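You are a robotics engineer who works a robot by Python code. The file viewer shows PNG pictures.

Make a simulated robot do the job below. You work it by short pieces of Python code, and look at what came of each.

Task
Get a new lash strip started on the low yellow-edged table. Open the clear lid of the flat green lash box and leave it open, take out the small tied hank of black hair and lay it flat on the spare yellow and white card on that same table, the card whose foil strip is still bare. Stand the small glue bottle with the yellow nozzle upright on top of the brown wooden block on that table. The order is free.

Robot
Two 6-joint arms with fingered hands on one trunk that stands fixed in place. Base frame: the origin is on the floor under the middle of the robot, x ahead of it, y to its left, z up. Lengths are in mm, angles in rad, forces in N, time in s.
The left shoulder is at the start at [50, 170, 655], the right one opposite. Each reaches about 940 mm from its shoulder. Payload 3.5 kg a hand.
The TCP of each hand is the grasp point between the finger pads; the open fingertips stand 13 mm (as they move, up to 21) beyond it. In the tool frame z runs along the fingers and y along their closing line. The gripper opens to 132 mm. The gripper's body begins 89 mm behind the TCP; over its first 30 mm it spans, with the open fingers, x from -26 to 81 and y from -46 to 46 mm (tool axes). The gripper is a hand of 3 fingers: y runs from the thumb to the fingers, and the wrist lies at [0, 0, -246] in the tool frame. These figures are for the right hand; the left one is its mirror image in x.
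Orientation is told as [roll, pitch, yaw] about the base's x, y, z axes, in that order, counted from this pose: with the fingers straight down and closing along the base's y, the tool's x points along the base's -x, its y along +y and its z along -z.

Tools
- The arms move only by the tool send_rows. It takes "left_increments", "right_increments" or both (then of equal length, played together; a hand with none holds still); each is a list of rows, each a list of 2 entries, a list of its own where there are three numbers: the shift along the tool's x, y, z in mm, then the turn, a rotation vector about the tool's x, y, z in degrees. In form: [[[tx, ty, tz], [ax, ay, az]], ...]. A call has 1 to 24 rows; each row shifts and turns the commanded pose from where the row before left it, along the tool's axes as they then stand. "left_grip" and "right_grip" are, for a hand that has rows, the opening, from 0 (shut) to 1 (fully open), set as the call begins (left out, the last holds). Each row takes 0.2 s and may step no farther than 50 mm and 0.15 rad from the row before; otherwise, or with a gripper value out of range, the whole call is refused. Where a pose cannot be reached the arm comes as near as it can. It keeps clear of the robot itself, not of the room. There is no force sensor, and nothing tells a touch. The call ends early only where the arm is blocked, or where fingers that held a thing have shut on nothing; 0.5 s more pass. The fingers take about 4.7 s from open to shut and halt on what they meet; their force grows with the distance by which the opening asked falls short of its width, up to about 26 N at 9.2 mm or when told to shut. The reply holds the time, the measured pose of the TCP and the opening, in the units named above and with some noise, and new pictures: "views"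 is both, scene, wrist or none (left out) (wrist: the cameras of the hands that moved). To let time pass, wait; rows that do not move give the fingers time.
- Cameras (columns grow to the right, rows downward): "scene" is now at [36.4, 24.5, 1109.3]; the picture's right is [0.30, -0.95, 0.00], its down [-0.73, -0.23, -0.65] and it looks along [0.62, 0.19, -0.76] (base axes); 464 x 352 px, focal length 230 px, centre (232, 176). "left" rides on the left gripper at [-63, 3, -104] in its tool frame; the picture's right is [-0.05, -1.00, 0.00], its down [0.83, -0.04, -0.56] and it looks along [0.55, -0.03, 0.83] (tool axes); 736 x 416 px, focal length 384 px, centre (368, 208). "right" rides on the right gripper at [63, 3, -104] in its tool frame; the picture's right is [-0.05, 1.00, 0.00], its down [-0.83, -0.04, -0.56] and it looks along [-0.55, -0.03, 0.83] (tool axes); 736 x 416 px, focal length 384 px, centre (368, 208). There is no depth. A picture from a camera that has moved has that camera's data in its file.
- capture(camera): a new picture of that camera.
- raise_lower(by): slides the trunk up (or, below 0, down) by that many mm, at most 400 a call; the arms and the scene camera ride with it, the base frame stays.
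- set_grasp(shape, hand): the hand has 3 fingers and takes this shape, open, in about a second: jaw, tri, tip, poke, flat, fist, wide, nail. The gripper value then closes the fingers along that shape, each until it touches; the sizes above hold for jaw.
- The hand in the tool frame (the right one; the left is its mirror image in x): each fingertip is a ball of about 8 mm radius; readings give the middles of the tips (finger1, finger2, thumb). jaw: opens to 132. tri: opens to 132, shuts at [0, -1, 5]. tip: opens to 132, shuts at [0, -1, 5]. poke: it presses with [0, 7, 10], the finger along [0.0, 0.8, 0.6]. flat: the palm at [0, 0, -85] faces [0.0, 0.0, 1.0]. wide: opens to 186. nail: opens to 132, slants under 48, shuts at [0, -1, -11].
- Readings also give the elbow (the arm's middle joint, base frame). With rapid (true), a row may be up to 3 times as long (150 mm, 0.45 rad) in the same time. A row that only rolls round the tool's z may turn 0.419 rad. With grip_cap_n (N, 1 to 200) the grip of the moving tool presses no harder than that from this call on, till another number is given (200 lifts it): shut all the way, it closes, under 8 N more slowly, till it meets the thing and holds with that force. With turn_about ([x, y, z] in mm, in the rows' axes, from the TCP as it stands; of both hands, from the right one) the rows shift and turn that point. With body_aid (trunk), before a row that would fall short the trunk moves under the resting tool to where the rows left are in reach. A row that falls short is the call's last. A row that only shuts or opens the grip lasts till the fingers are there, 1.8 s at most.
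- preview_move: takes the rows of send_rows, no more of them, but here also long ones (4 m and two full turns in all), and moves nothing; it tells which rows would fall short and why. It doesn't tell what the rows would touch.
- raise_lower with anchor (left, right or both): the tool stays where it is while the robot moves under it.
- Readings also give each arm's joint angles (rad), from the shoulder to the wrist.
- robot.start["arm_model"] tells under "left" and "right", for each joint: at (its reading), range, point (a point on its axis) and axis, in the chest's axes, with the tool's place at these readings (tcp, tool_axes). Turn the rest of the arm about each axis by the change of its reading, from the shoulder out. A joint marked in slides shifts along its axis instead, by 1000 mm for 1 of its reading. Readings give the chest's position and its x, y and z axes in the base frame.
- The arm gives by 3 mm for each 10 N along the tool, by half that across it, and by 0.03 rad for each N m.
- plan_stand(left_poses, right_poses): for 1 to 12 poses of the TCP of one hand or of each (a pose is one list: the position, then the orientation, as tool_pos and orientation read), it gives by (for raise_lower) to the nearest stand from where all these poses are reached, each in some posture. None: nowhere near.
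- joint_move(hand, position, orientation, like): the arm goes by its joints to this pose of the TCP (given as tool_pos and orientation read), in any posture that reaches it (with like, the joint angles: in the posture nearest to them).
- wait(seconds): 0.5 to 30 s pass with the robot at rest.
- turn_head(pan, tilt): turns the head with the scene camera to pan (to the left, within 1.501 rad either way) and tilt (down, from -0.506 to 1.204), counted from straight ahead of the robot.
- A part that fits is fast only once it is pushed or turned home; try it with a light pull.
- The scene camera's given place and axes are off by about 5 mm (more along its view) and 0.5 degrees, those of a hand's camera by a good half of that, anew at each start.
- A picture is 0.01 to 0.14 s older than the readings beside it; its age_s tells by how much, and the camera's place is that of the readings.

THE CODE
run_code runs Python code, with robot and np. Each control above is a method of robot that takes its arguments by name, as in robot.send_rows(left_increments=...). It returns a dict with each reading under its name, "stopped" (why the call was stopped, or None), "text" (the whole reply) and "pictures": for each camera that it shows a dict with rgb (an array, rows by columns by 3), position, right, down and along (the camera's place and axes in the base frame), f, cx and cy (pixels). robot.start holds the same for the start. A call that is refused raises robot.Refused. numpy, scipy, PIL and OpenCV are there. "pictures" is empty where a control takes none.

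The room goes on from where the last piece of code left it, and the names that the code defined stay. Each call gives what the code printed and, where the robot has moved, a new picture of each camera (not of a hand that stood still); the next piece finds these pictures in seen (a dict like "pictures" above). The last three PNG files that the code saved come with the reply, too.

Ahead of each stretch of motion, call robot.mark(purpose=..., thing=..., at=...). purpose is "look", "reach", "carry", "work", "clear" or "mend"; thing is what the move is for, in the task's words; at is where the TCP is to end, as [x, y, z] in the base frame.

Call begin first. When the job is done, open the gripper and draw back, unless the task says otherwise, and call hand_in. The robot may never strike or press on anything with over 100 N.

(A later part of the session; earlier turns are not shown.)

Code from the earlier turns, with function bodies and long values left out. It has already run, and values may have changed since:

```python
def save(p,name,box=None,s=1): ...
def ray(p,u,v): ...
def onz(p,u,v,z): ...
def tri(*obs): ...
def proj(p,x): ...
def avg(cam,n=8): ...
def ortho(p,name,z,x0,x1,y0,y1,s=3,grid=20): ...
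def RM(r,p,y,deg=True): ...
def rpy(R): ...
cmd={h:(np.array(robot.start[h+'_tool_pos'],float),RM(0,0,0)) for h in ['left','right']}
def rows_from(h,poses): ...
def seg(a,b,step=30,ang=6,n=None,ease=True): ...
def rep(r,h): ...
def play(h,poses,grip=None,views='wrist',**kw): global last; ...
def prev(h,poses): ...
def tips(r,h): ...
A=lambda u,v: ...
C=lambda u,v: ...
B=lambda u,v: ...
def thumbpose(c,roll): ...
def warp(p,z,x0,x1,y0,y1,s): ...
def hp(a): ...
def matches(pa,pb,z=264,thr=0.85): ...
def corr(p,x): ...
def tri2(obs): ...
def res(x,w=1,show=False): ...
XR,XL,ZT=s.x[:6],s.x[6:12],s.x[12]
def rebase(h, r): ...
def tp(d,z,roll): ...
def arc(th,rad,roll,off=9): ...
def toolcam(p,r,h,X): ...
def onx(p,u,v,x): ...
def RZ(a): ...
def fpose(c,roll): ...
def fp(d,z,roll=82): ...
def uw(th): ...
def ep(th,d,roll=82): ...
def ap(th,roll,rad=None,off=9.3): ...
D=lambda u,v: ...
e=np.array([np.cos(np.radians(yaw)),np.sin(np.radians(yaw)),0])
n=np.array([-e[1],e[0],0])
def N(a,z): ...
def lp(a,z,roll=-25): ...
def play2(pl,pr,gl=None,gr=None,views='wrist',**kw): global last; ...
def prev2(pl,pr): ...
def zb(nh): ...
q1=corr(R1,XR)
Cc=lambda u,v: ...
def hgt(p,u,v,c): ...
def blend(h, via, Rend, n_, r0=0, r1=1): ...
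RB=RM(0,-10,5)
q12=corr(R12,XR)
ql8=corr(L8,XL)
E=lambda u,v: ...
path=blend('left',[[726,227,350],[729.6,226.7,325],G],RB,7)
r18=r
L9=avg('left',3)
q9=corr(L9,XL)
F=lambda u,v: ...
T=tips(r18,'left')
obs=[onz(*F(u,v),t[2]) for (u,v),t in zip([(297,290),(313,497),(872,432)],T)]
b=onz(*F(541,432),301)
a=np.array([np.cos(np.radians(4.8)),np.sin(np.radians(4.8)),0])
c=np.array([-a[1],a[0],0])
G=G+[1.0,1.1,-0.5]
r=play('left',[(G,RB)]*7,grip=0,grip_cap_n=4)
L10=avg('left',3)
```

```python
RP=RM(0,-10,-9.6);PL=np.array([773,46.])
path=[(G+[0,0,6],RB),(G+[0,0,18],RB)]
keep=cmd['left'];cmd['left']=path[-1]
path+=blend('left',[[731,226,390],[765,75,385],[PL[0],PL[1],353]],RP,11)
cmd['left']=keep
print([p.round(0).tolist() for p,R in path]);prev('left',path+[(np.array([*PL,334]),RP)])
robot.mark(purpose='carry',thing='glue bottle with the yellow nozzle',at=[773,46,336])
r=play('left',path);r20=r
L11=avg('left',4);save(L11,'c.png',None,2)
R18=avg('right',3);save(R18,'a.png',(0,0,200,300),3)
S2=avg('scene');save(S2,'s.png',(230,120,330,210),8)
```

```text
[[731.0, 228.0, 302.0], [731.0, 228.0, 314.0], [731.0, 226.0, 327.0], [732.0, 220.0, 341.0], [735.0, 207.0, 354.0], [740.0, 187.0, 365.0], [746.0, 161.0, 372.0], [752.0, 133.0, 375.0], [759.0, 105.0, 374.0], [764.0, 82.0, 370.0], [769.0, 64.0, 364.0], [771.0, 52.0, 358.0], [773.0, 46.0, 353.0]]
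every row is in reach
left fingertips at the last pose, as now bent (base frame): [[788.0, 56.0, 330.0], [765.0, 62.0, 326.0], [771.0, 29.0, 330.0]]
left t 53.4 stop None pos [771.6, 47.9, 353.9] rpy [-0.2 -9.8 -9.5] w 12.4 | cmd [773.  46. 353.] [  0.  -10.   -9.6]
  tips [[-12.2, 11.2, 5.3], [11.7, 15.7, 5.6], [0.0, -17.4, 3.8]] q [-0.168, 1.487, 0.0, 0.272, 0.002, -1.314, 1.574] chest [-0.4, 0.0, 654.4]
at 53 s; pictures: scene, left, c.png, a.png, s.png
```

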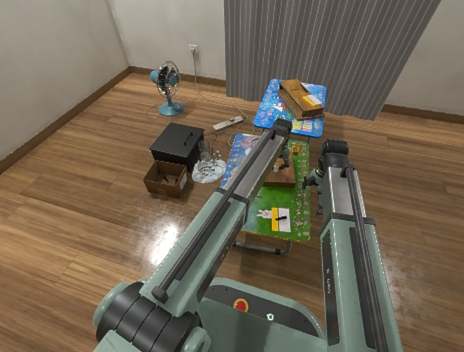

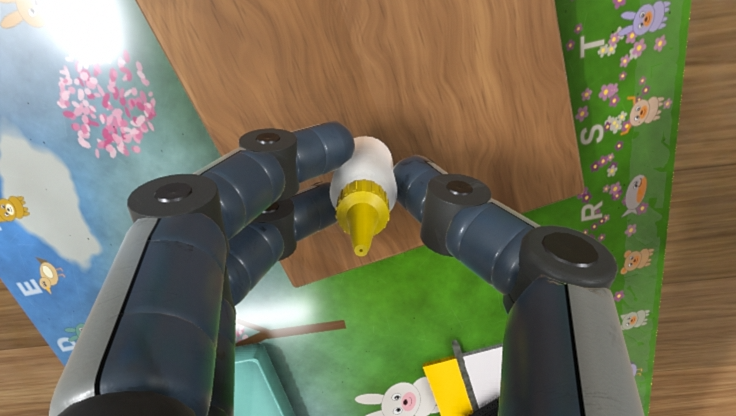

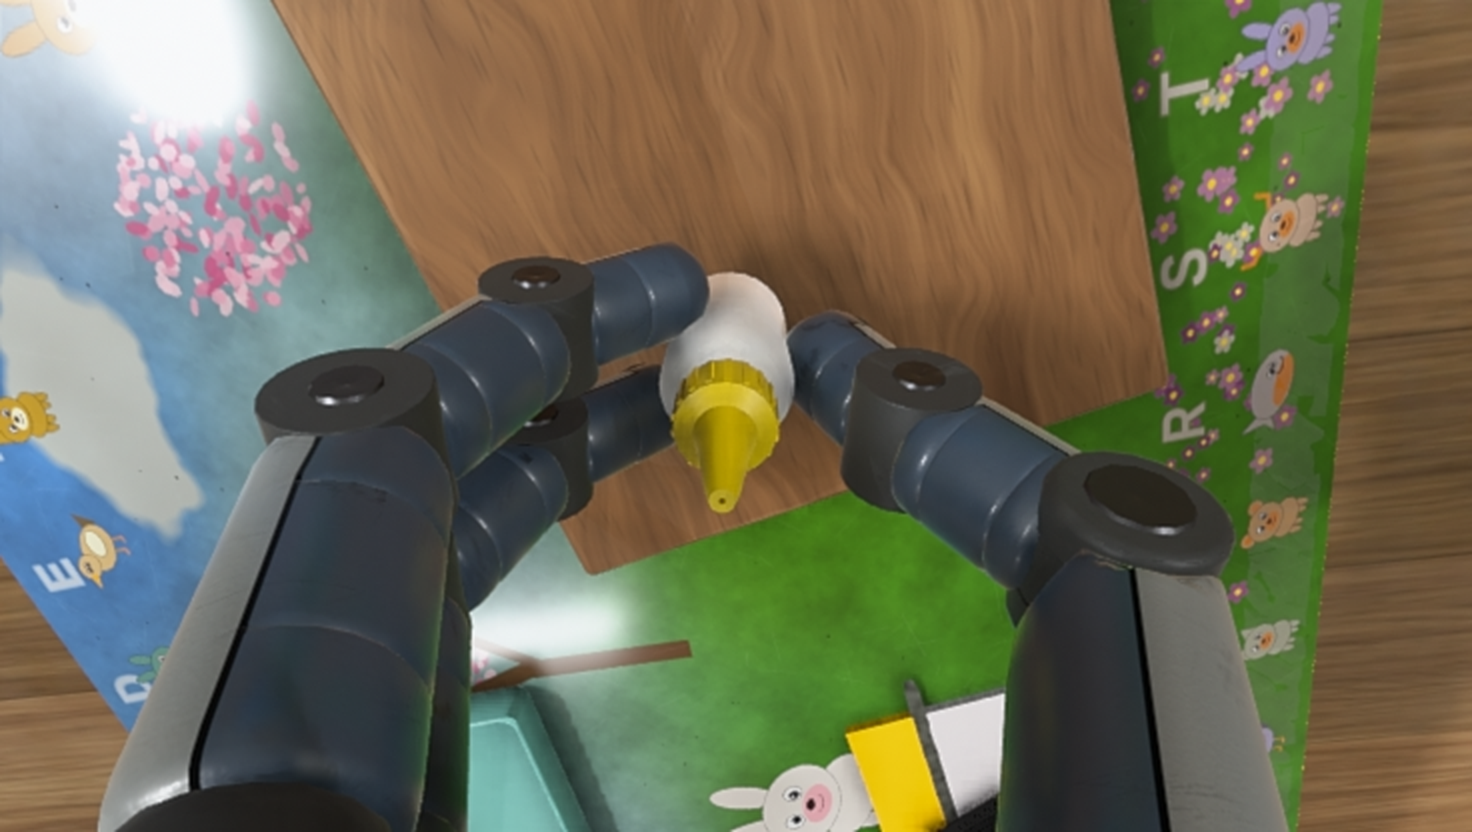

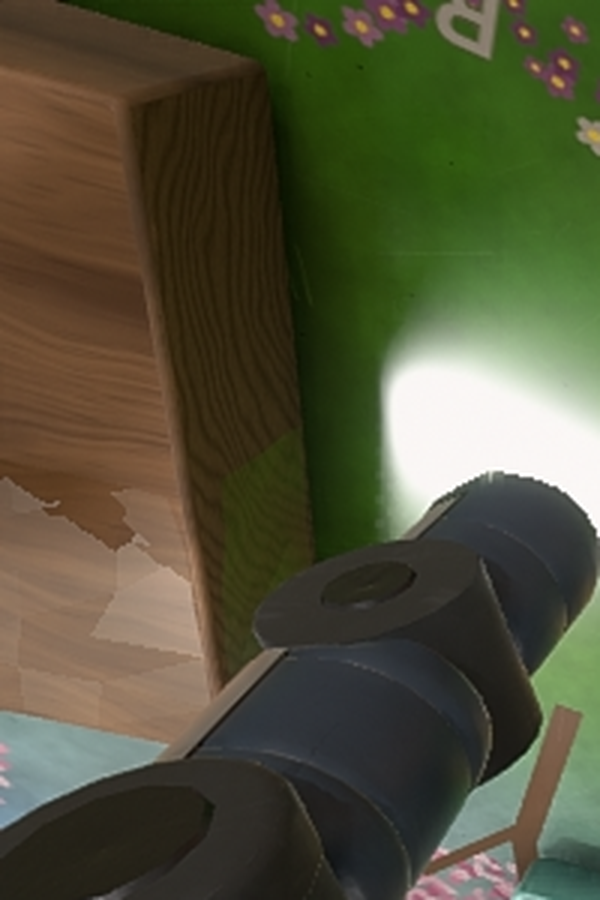

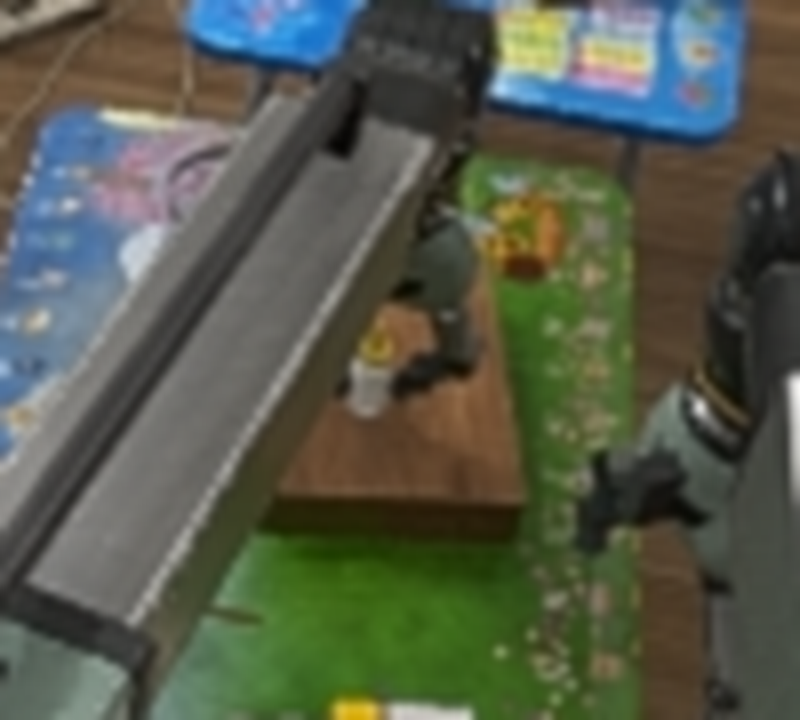

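```python
q11=corr(L11,XL);q18=corr(R18,XR)
zs=[tri((q11,584,194),(q18,124/3,100/3)),tri((q11,584,194),(q1,166.5,360.5)),tri((q11,296,287.5),(ql8,627,192.5)),tri((q11,296,287.5),(q12,40,50))];print(zs)
zt=np.mean([z[0][2] for z in zs])+0.6;dz=np.clip(zt-270,38,40.5);print(zt,dz)
ze=296.5+dz
path=[(np.array([*PL,z]),RP) for z in (348,343,ze+3,ze+1.2,ze)]
robot.mark(purpose='carry',thing='glue bottle with the yellow nozzle',at=path[-1][0].tolist())
r=play('left',path);r21=r
L12=avg('left',3);save(L12,'c.png',(200,60,540,320),3.5);save(L11,'b.png',(200,60,540,320),3.5)
```

```text
[(array([741.4, -50.2, 308.4]), [0.0, 0.0]), (array([741.6, -49.9, 308.8]), [0.0, 0.0]), (array([706.4,  89.2, 307.5]), [0.1, 0.1]), (array([706.4,  89.8, 308.3]), [0.9, 0.9])]
308.85 38.85000000000002
left t 54.9 stop None pos [773.5, 45.6, 335.0] rpy [-0.2 -9.8 -9.5] w 12.6 | cmd [773.   46.  335.4] [  0.  -10.   -9.6]
  tips [[-12.2, 11.2, 5.3], [12.8, 13.8, 6.0], [0.0, -17.4, 3.8]] q [-0.169, 1.463, 0.0, 0.276, 0.002, -1.288, 1.576] chest [-0.5, -0.1, 654.4]
at 55 s; pictures: scene, left, c.png, b.png
```

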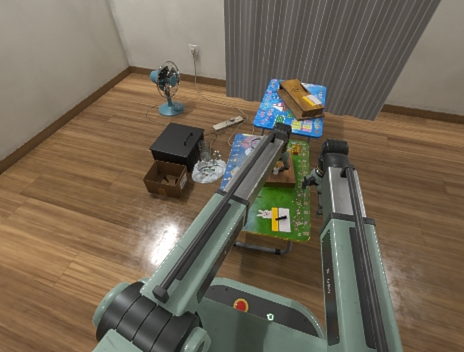

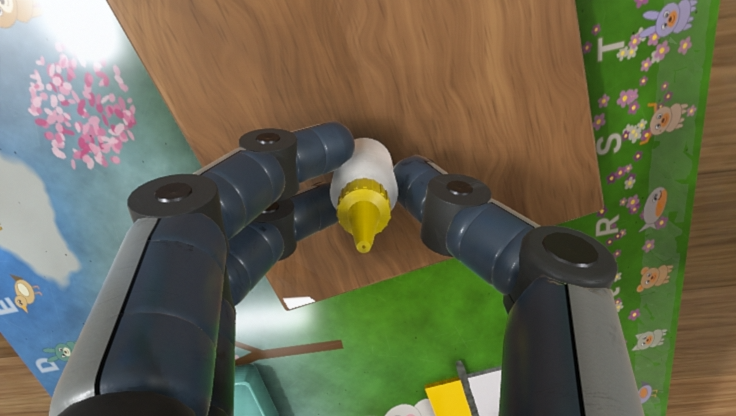

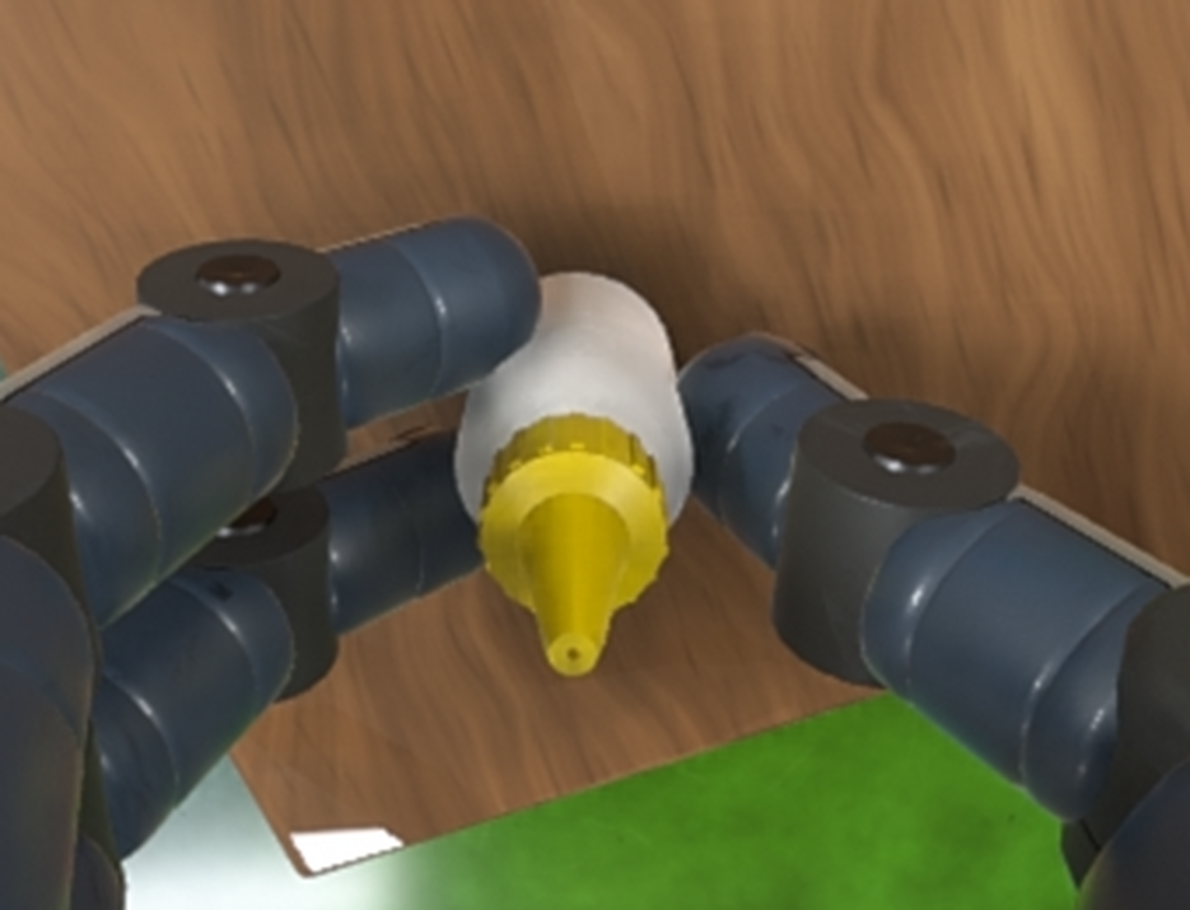

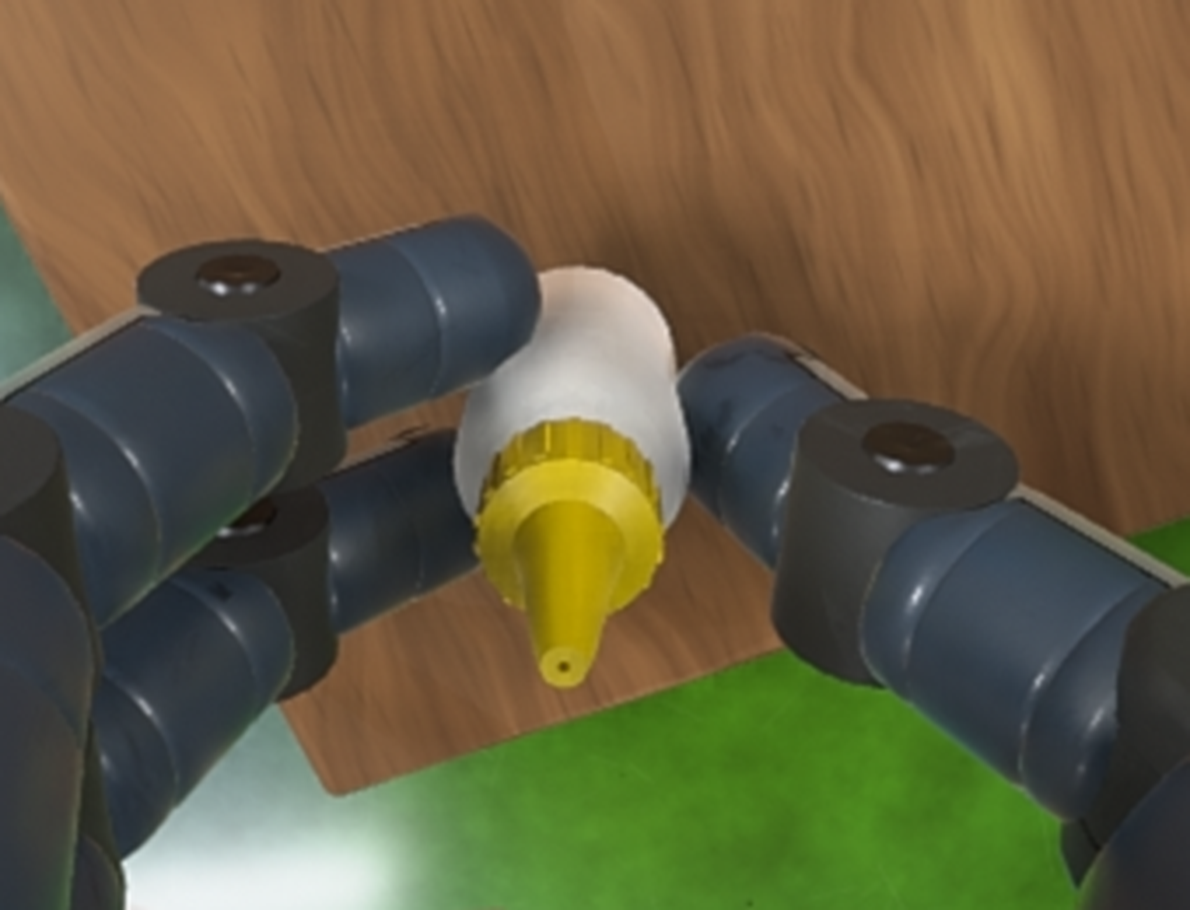

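```python
robot.mark(purpose='clear',thing='glue bottle with the yellow nozzle',at=[725,165,470])
r=play('left',[cmd['left']]*5,grip=0.35,views='wrist')
save(r['pictures']['left'],'b.png',(200,60,540,320),2)
assert r['left_width']>38
path=blend('left',[[768,47,430],[755,60,465],[725,165,470]],RM(0,-10,-1),12)
r=play('left',path,grip=1.0);r22=r
L13=avg('left',4);save(L13,'c.png',None,2)
S3=avg('scene');save(S3,'s.png',(190,115,330,265),7)
```

```text
left t 56.9 stop None pos [773.5, 46.7, 336.0] rpy [-0.2 -9.8 -9.5] w 45.3 | cmd [773.   46.  335.4] [  0.  -10.   -9.6]
  tips [[-12.2, 31.7, 6.6], [12.5, 30.5, 5.5], [-0.6, -32.1, 3.6]] q [-0.169, 1.461, 0.0, 0.276, 0.002, -1.288, 1.576] chest [-0.4, 0.0, 654.4]
left t 59.9 stop None pos [725.2, 163.3, 470.9] rpy [ -0.1 -10.3  -0.8] w 132.0 | cmd [725. 165. 470.] [ -0. -10.  -1.]
  tips [[-12.1, 74.2, 5.7], [12.4, 74.2, 5.5], [-0.9, -75.7, 4.0]] q [-0.007, 1.665, 0.0, 0.215, 0.003, -1.487, 1.564] chest [-0.4, 0.0, 654.4]
at 60 s; pictures: scene, left, b.png, c.png, s.png
```

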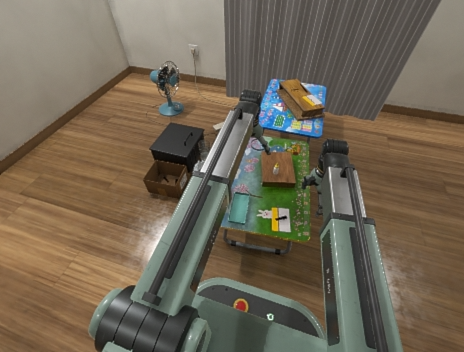

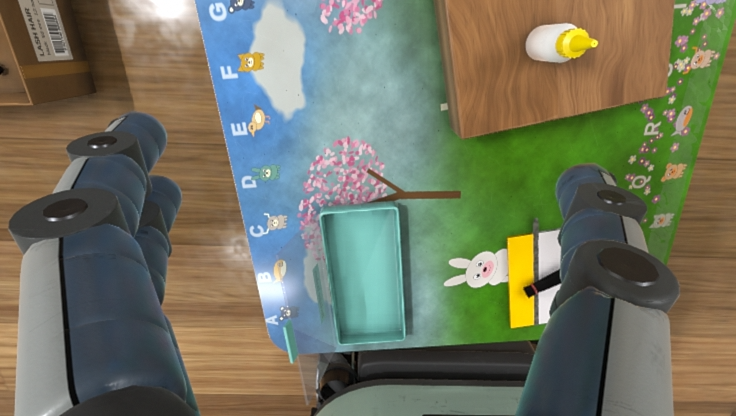

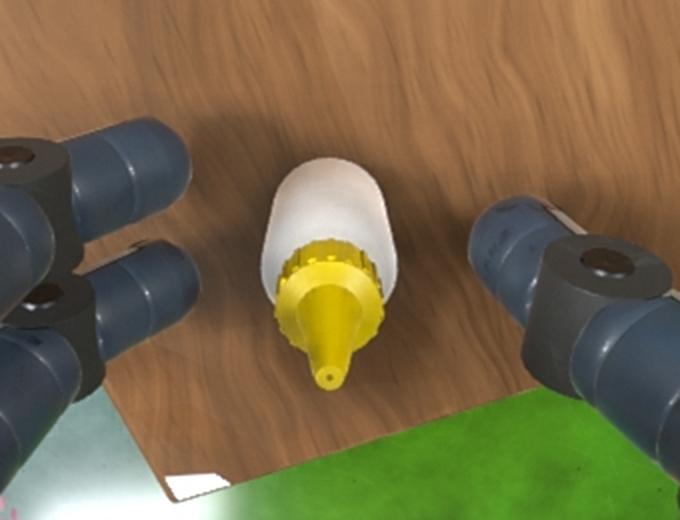

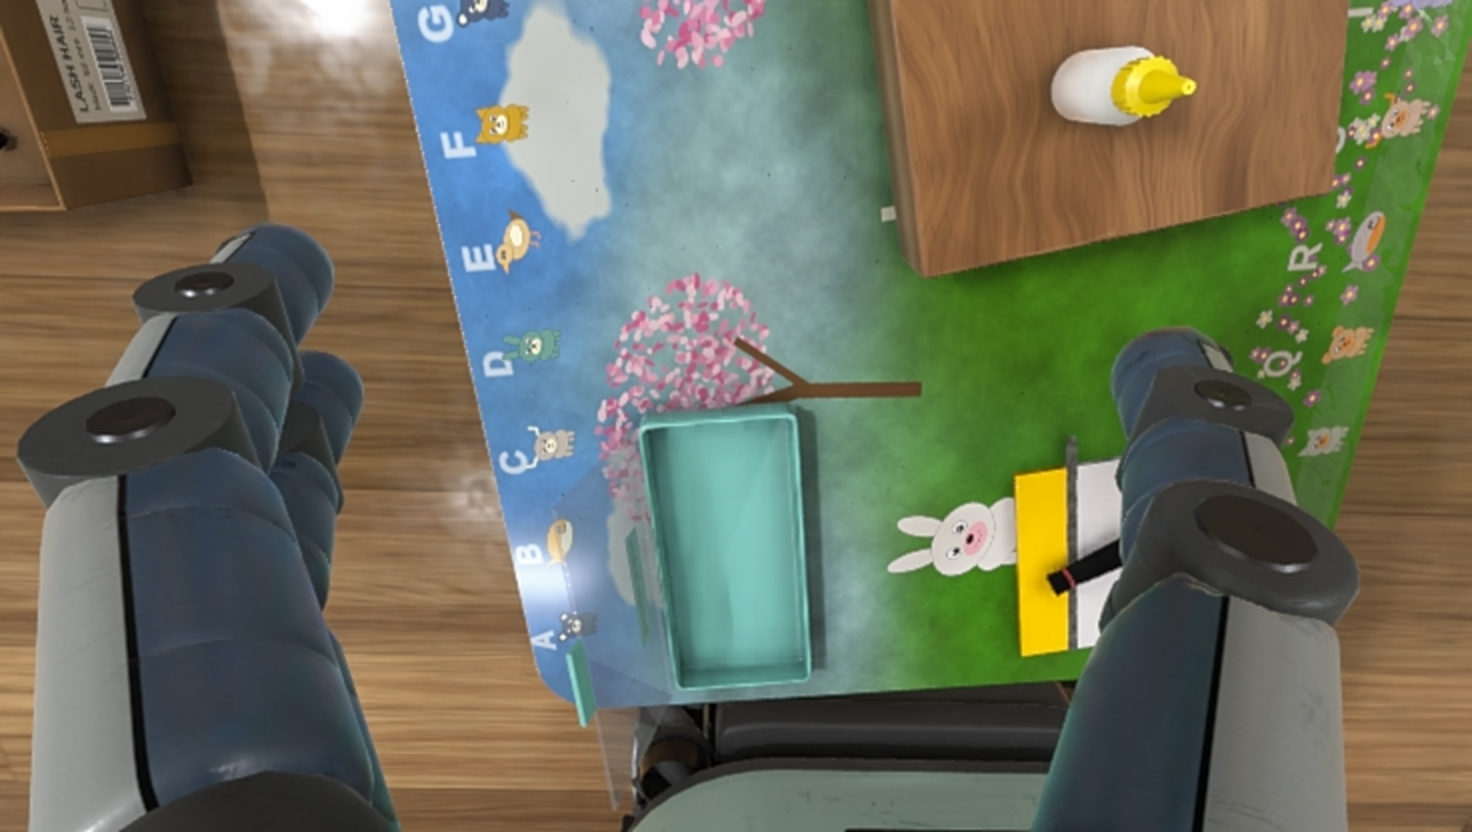

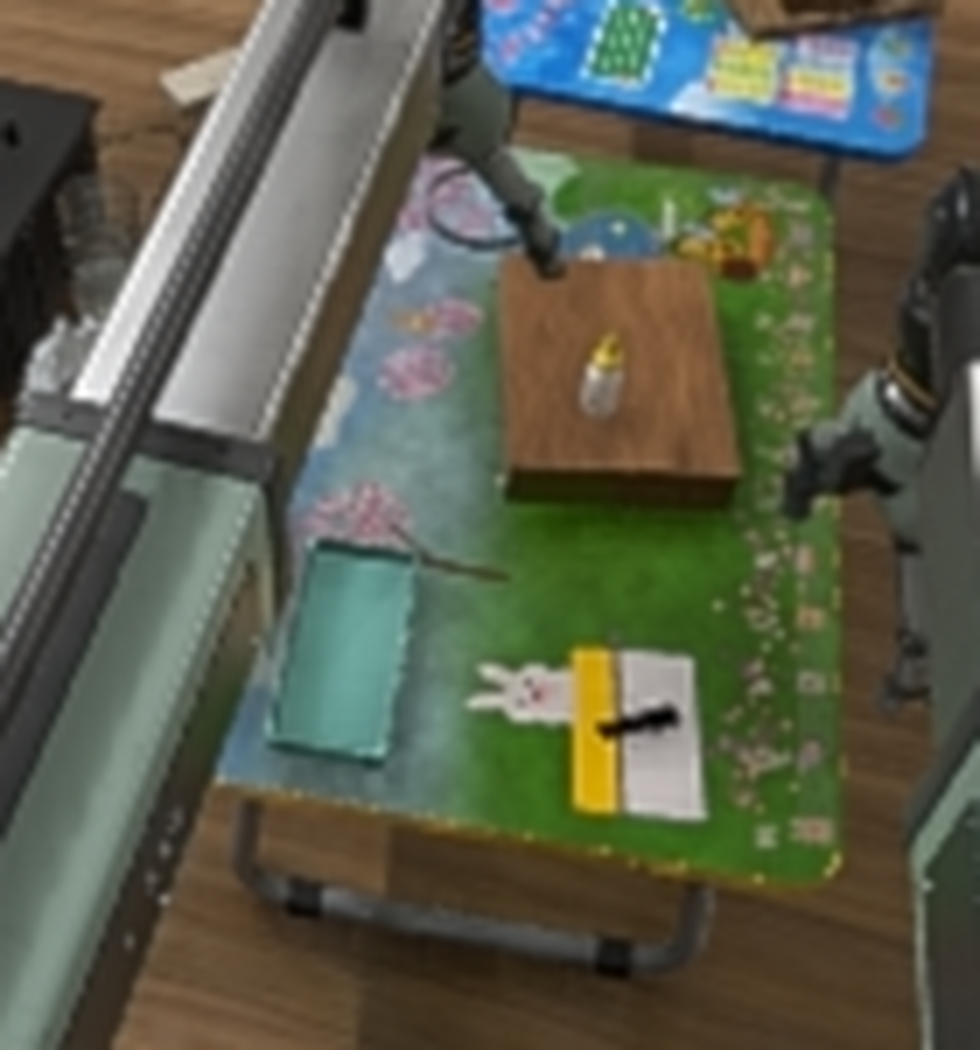

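```python
q=corr(L13,XL)
h=onz(q,677/2,691/2,287.2);c=tri((q,615/2,811/2),(q12,848/2,826/2));print('hinge corner',h,'start (482.3,185.7)')
o,d=ray(q,615/2,811/2);P=o+d*((h-o)@e)/(d@e);print('lid corner',P,'angle',np.degrees(np.arctan2(P[2]-h[2],-(P-h)@n)))
print('bottle base',onz(q,1086/2,88/2,308.8),'tip',onz(q,1188/2,87/2,374.5))
```

```text
hinge corner [485.58688181 182.21814474 287.2       ] start (482.3,185.7)
lid corner [482.89665282 204.77908279 355.21796113] angle 108.47141710739193
bottle base [772.20799026  44.98756843 308.8       ] tip [772.87943927  47.1576526  374.5       ]
at 60 s; pictures: none, as the robot has not moved
```

Request:
hand_in()

```text
Handed in.
```

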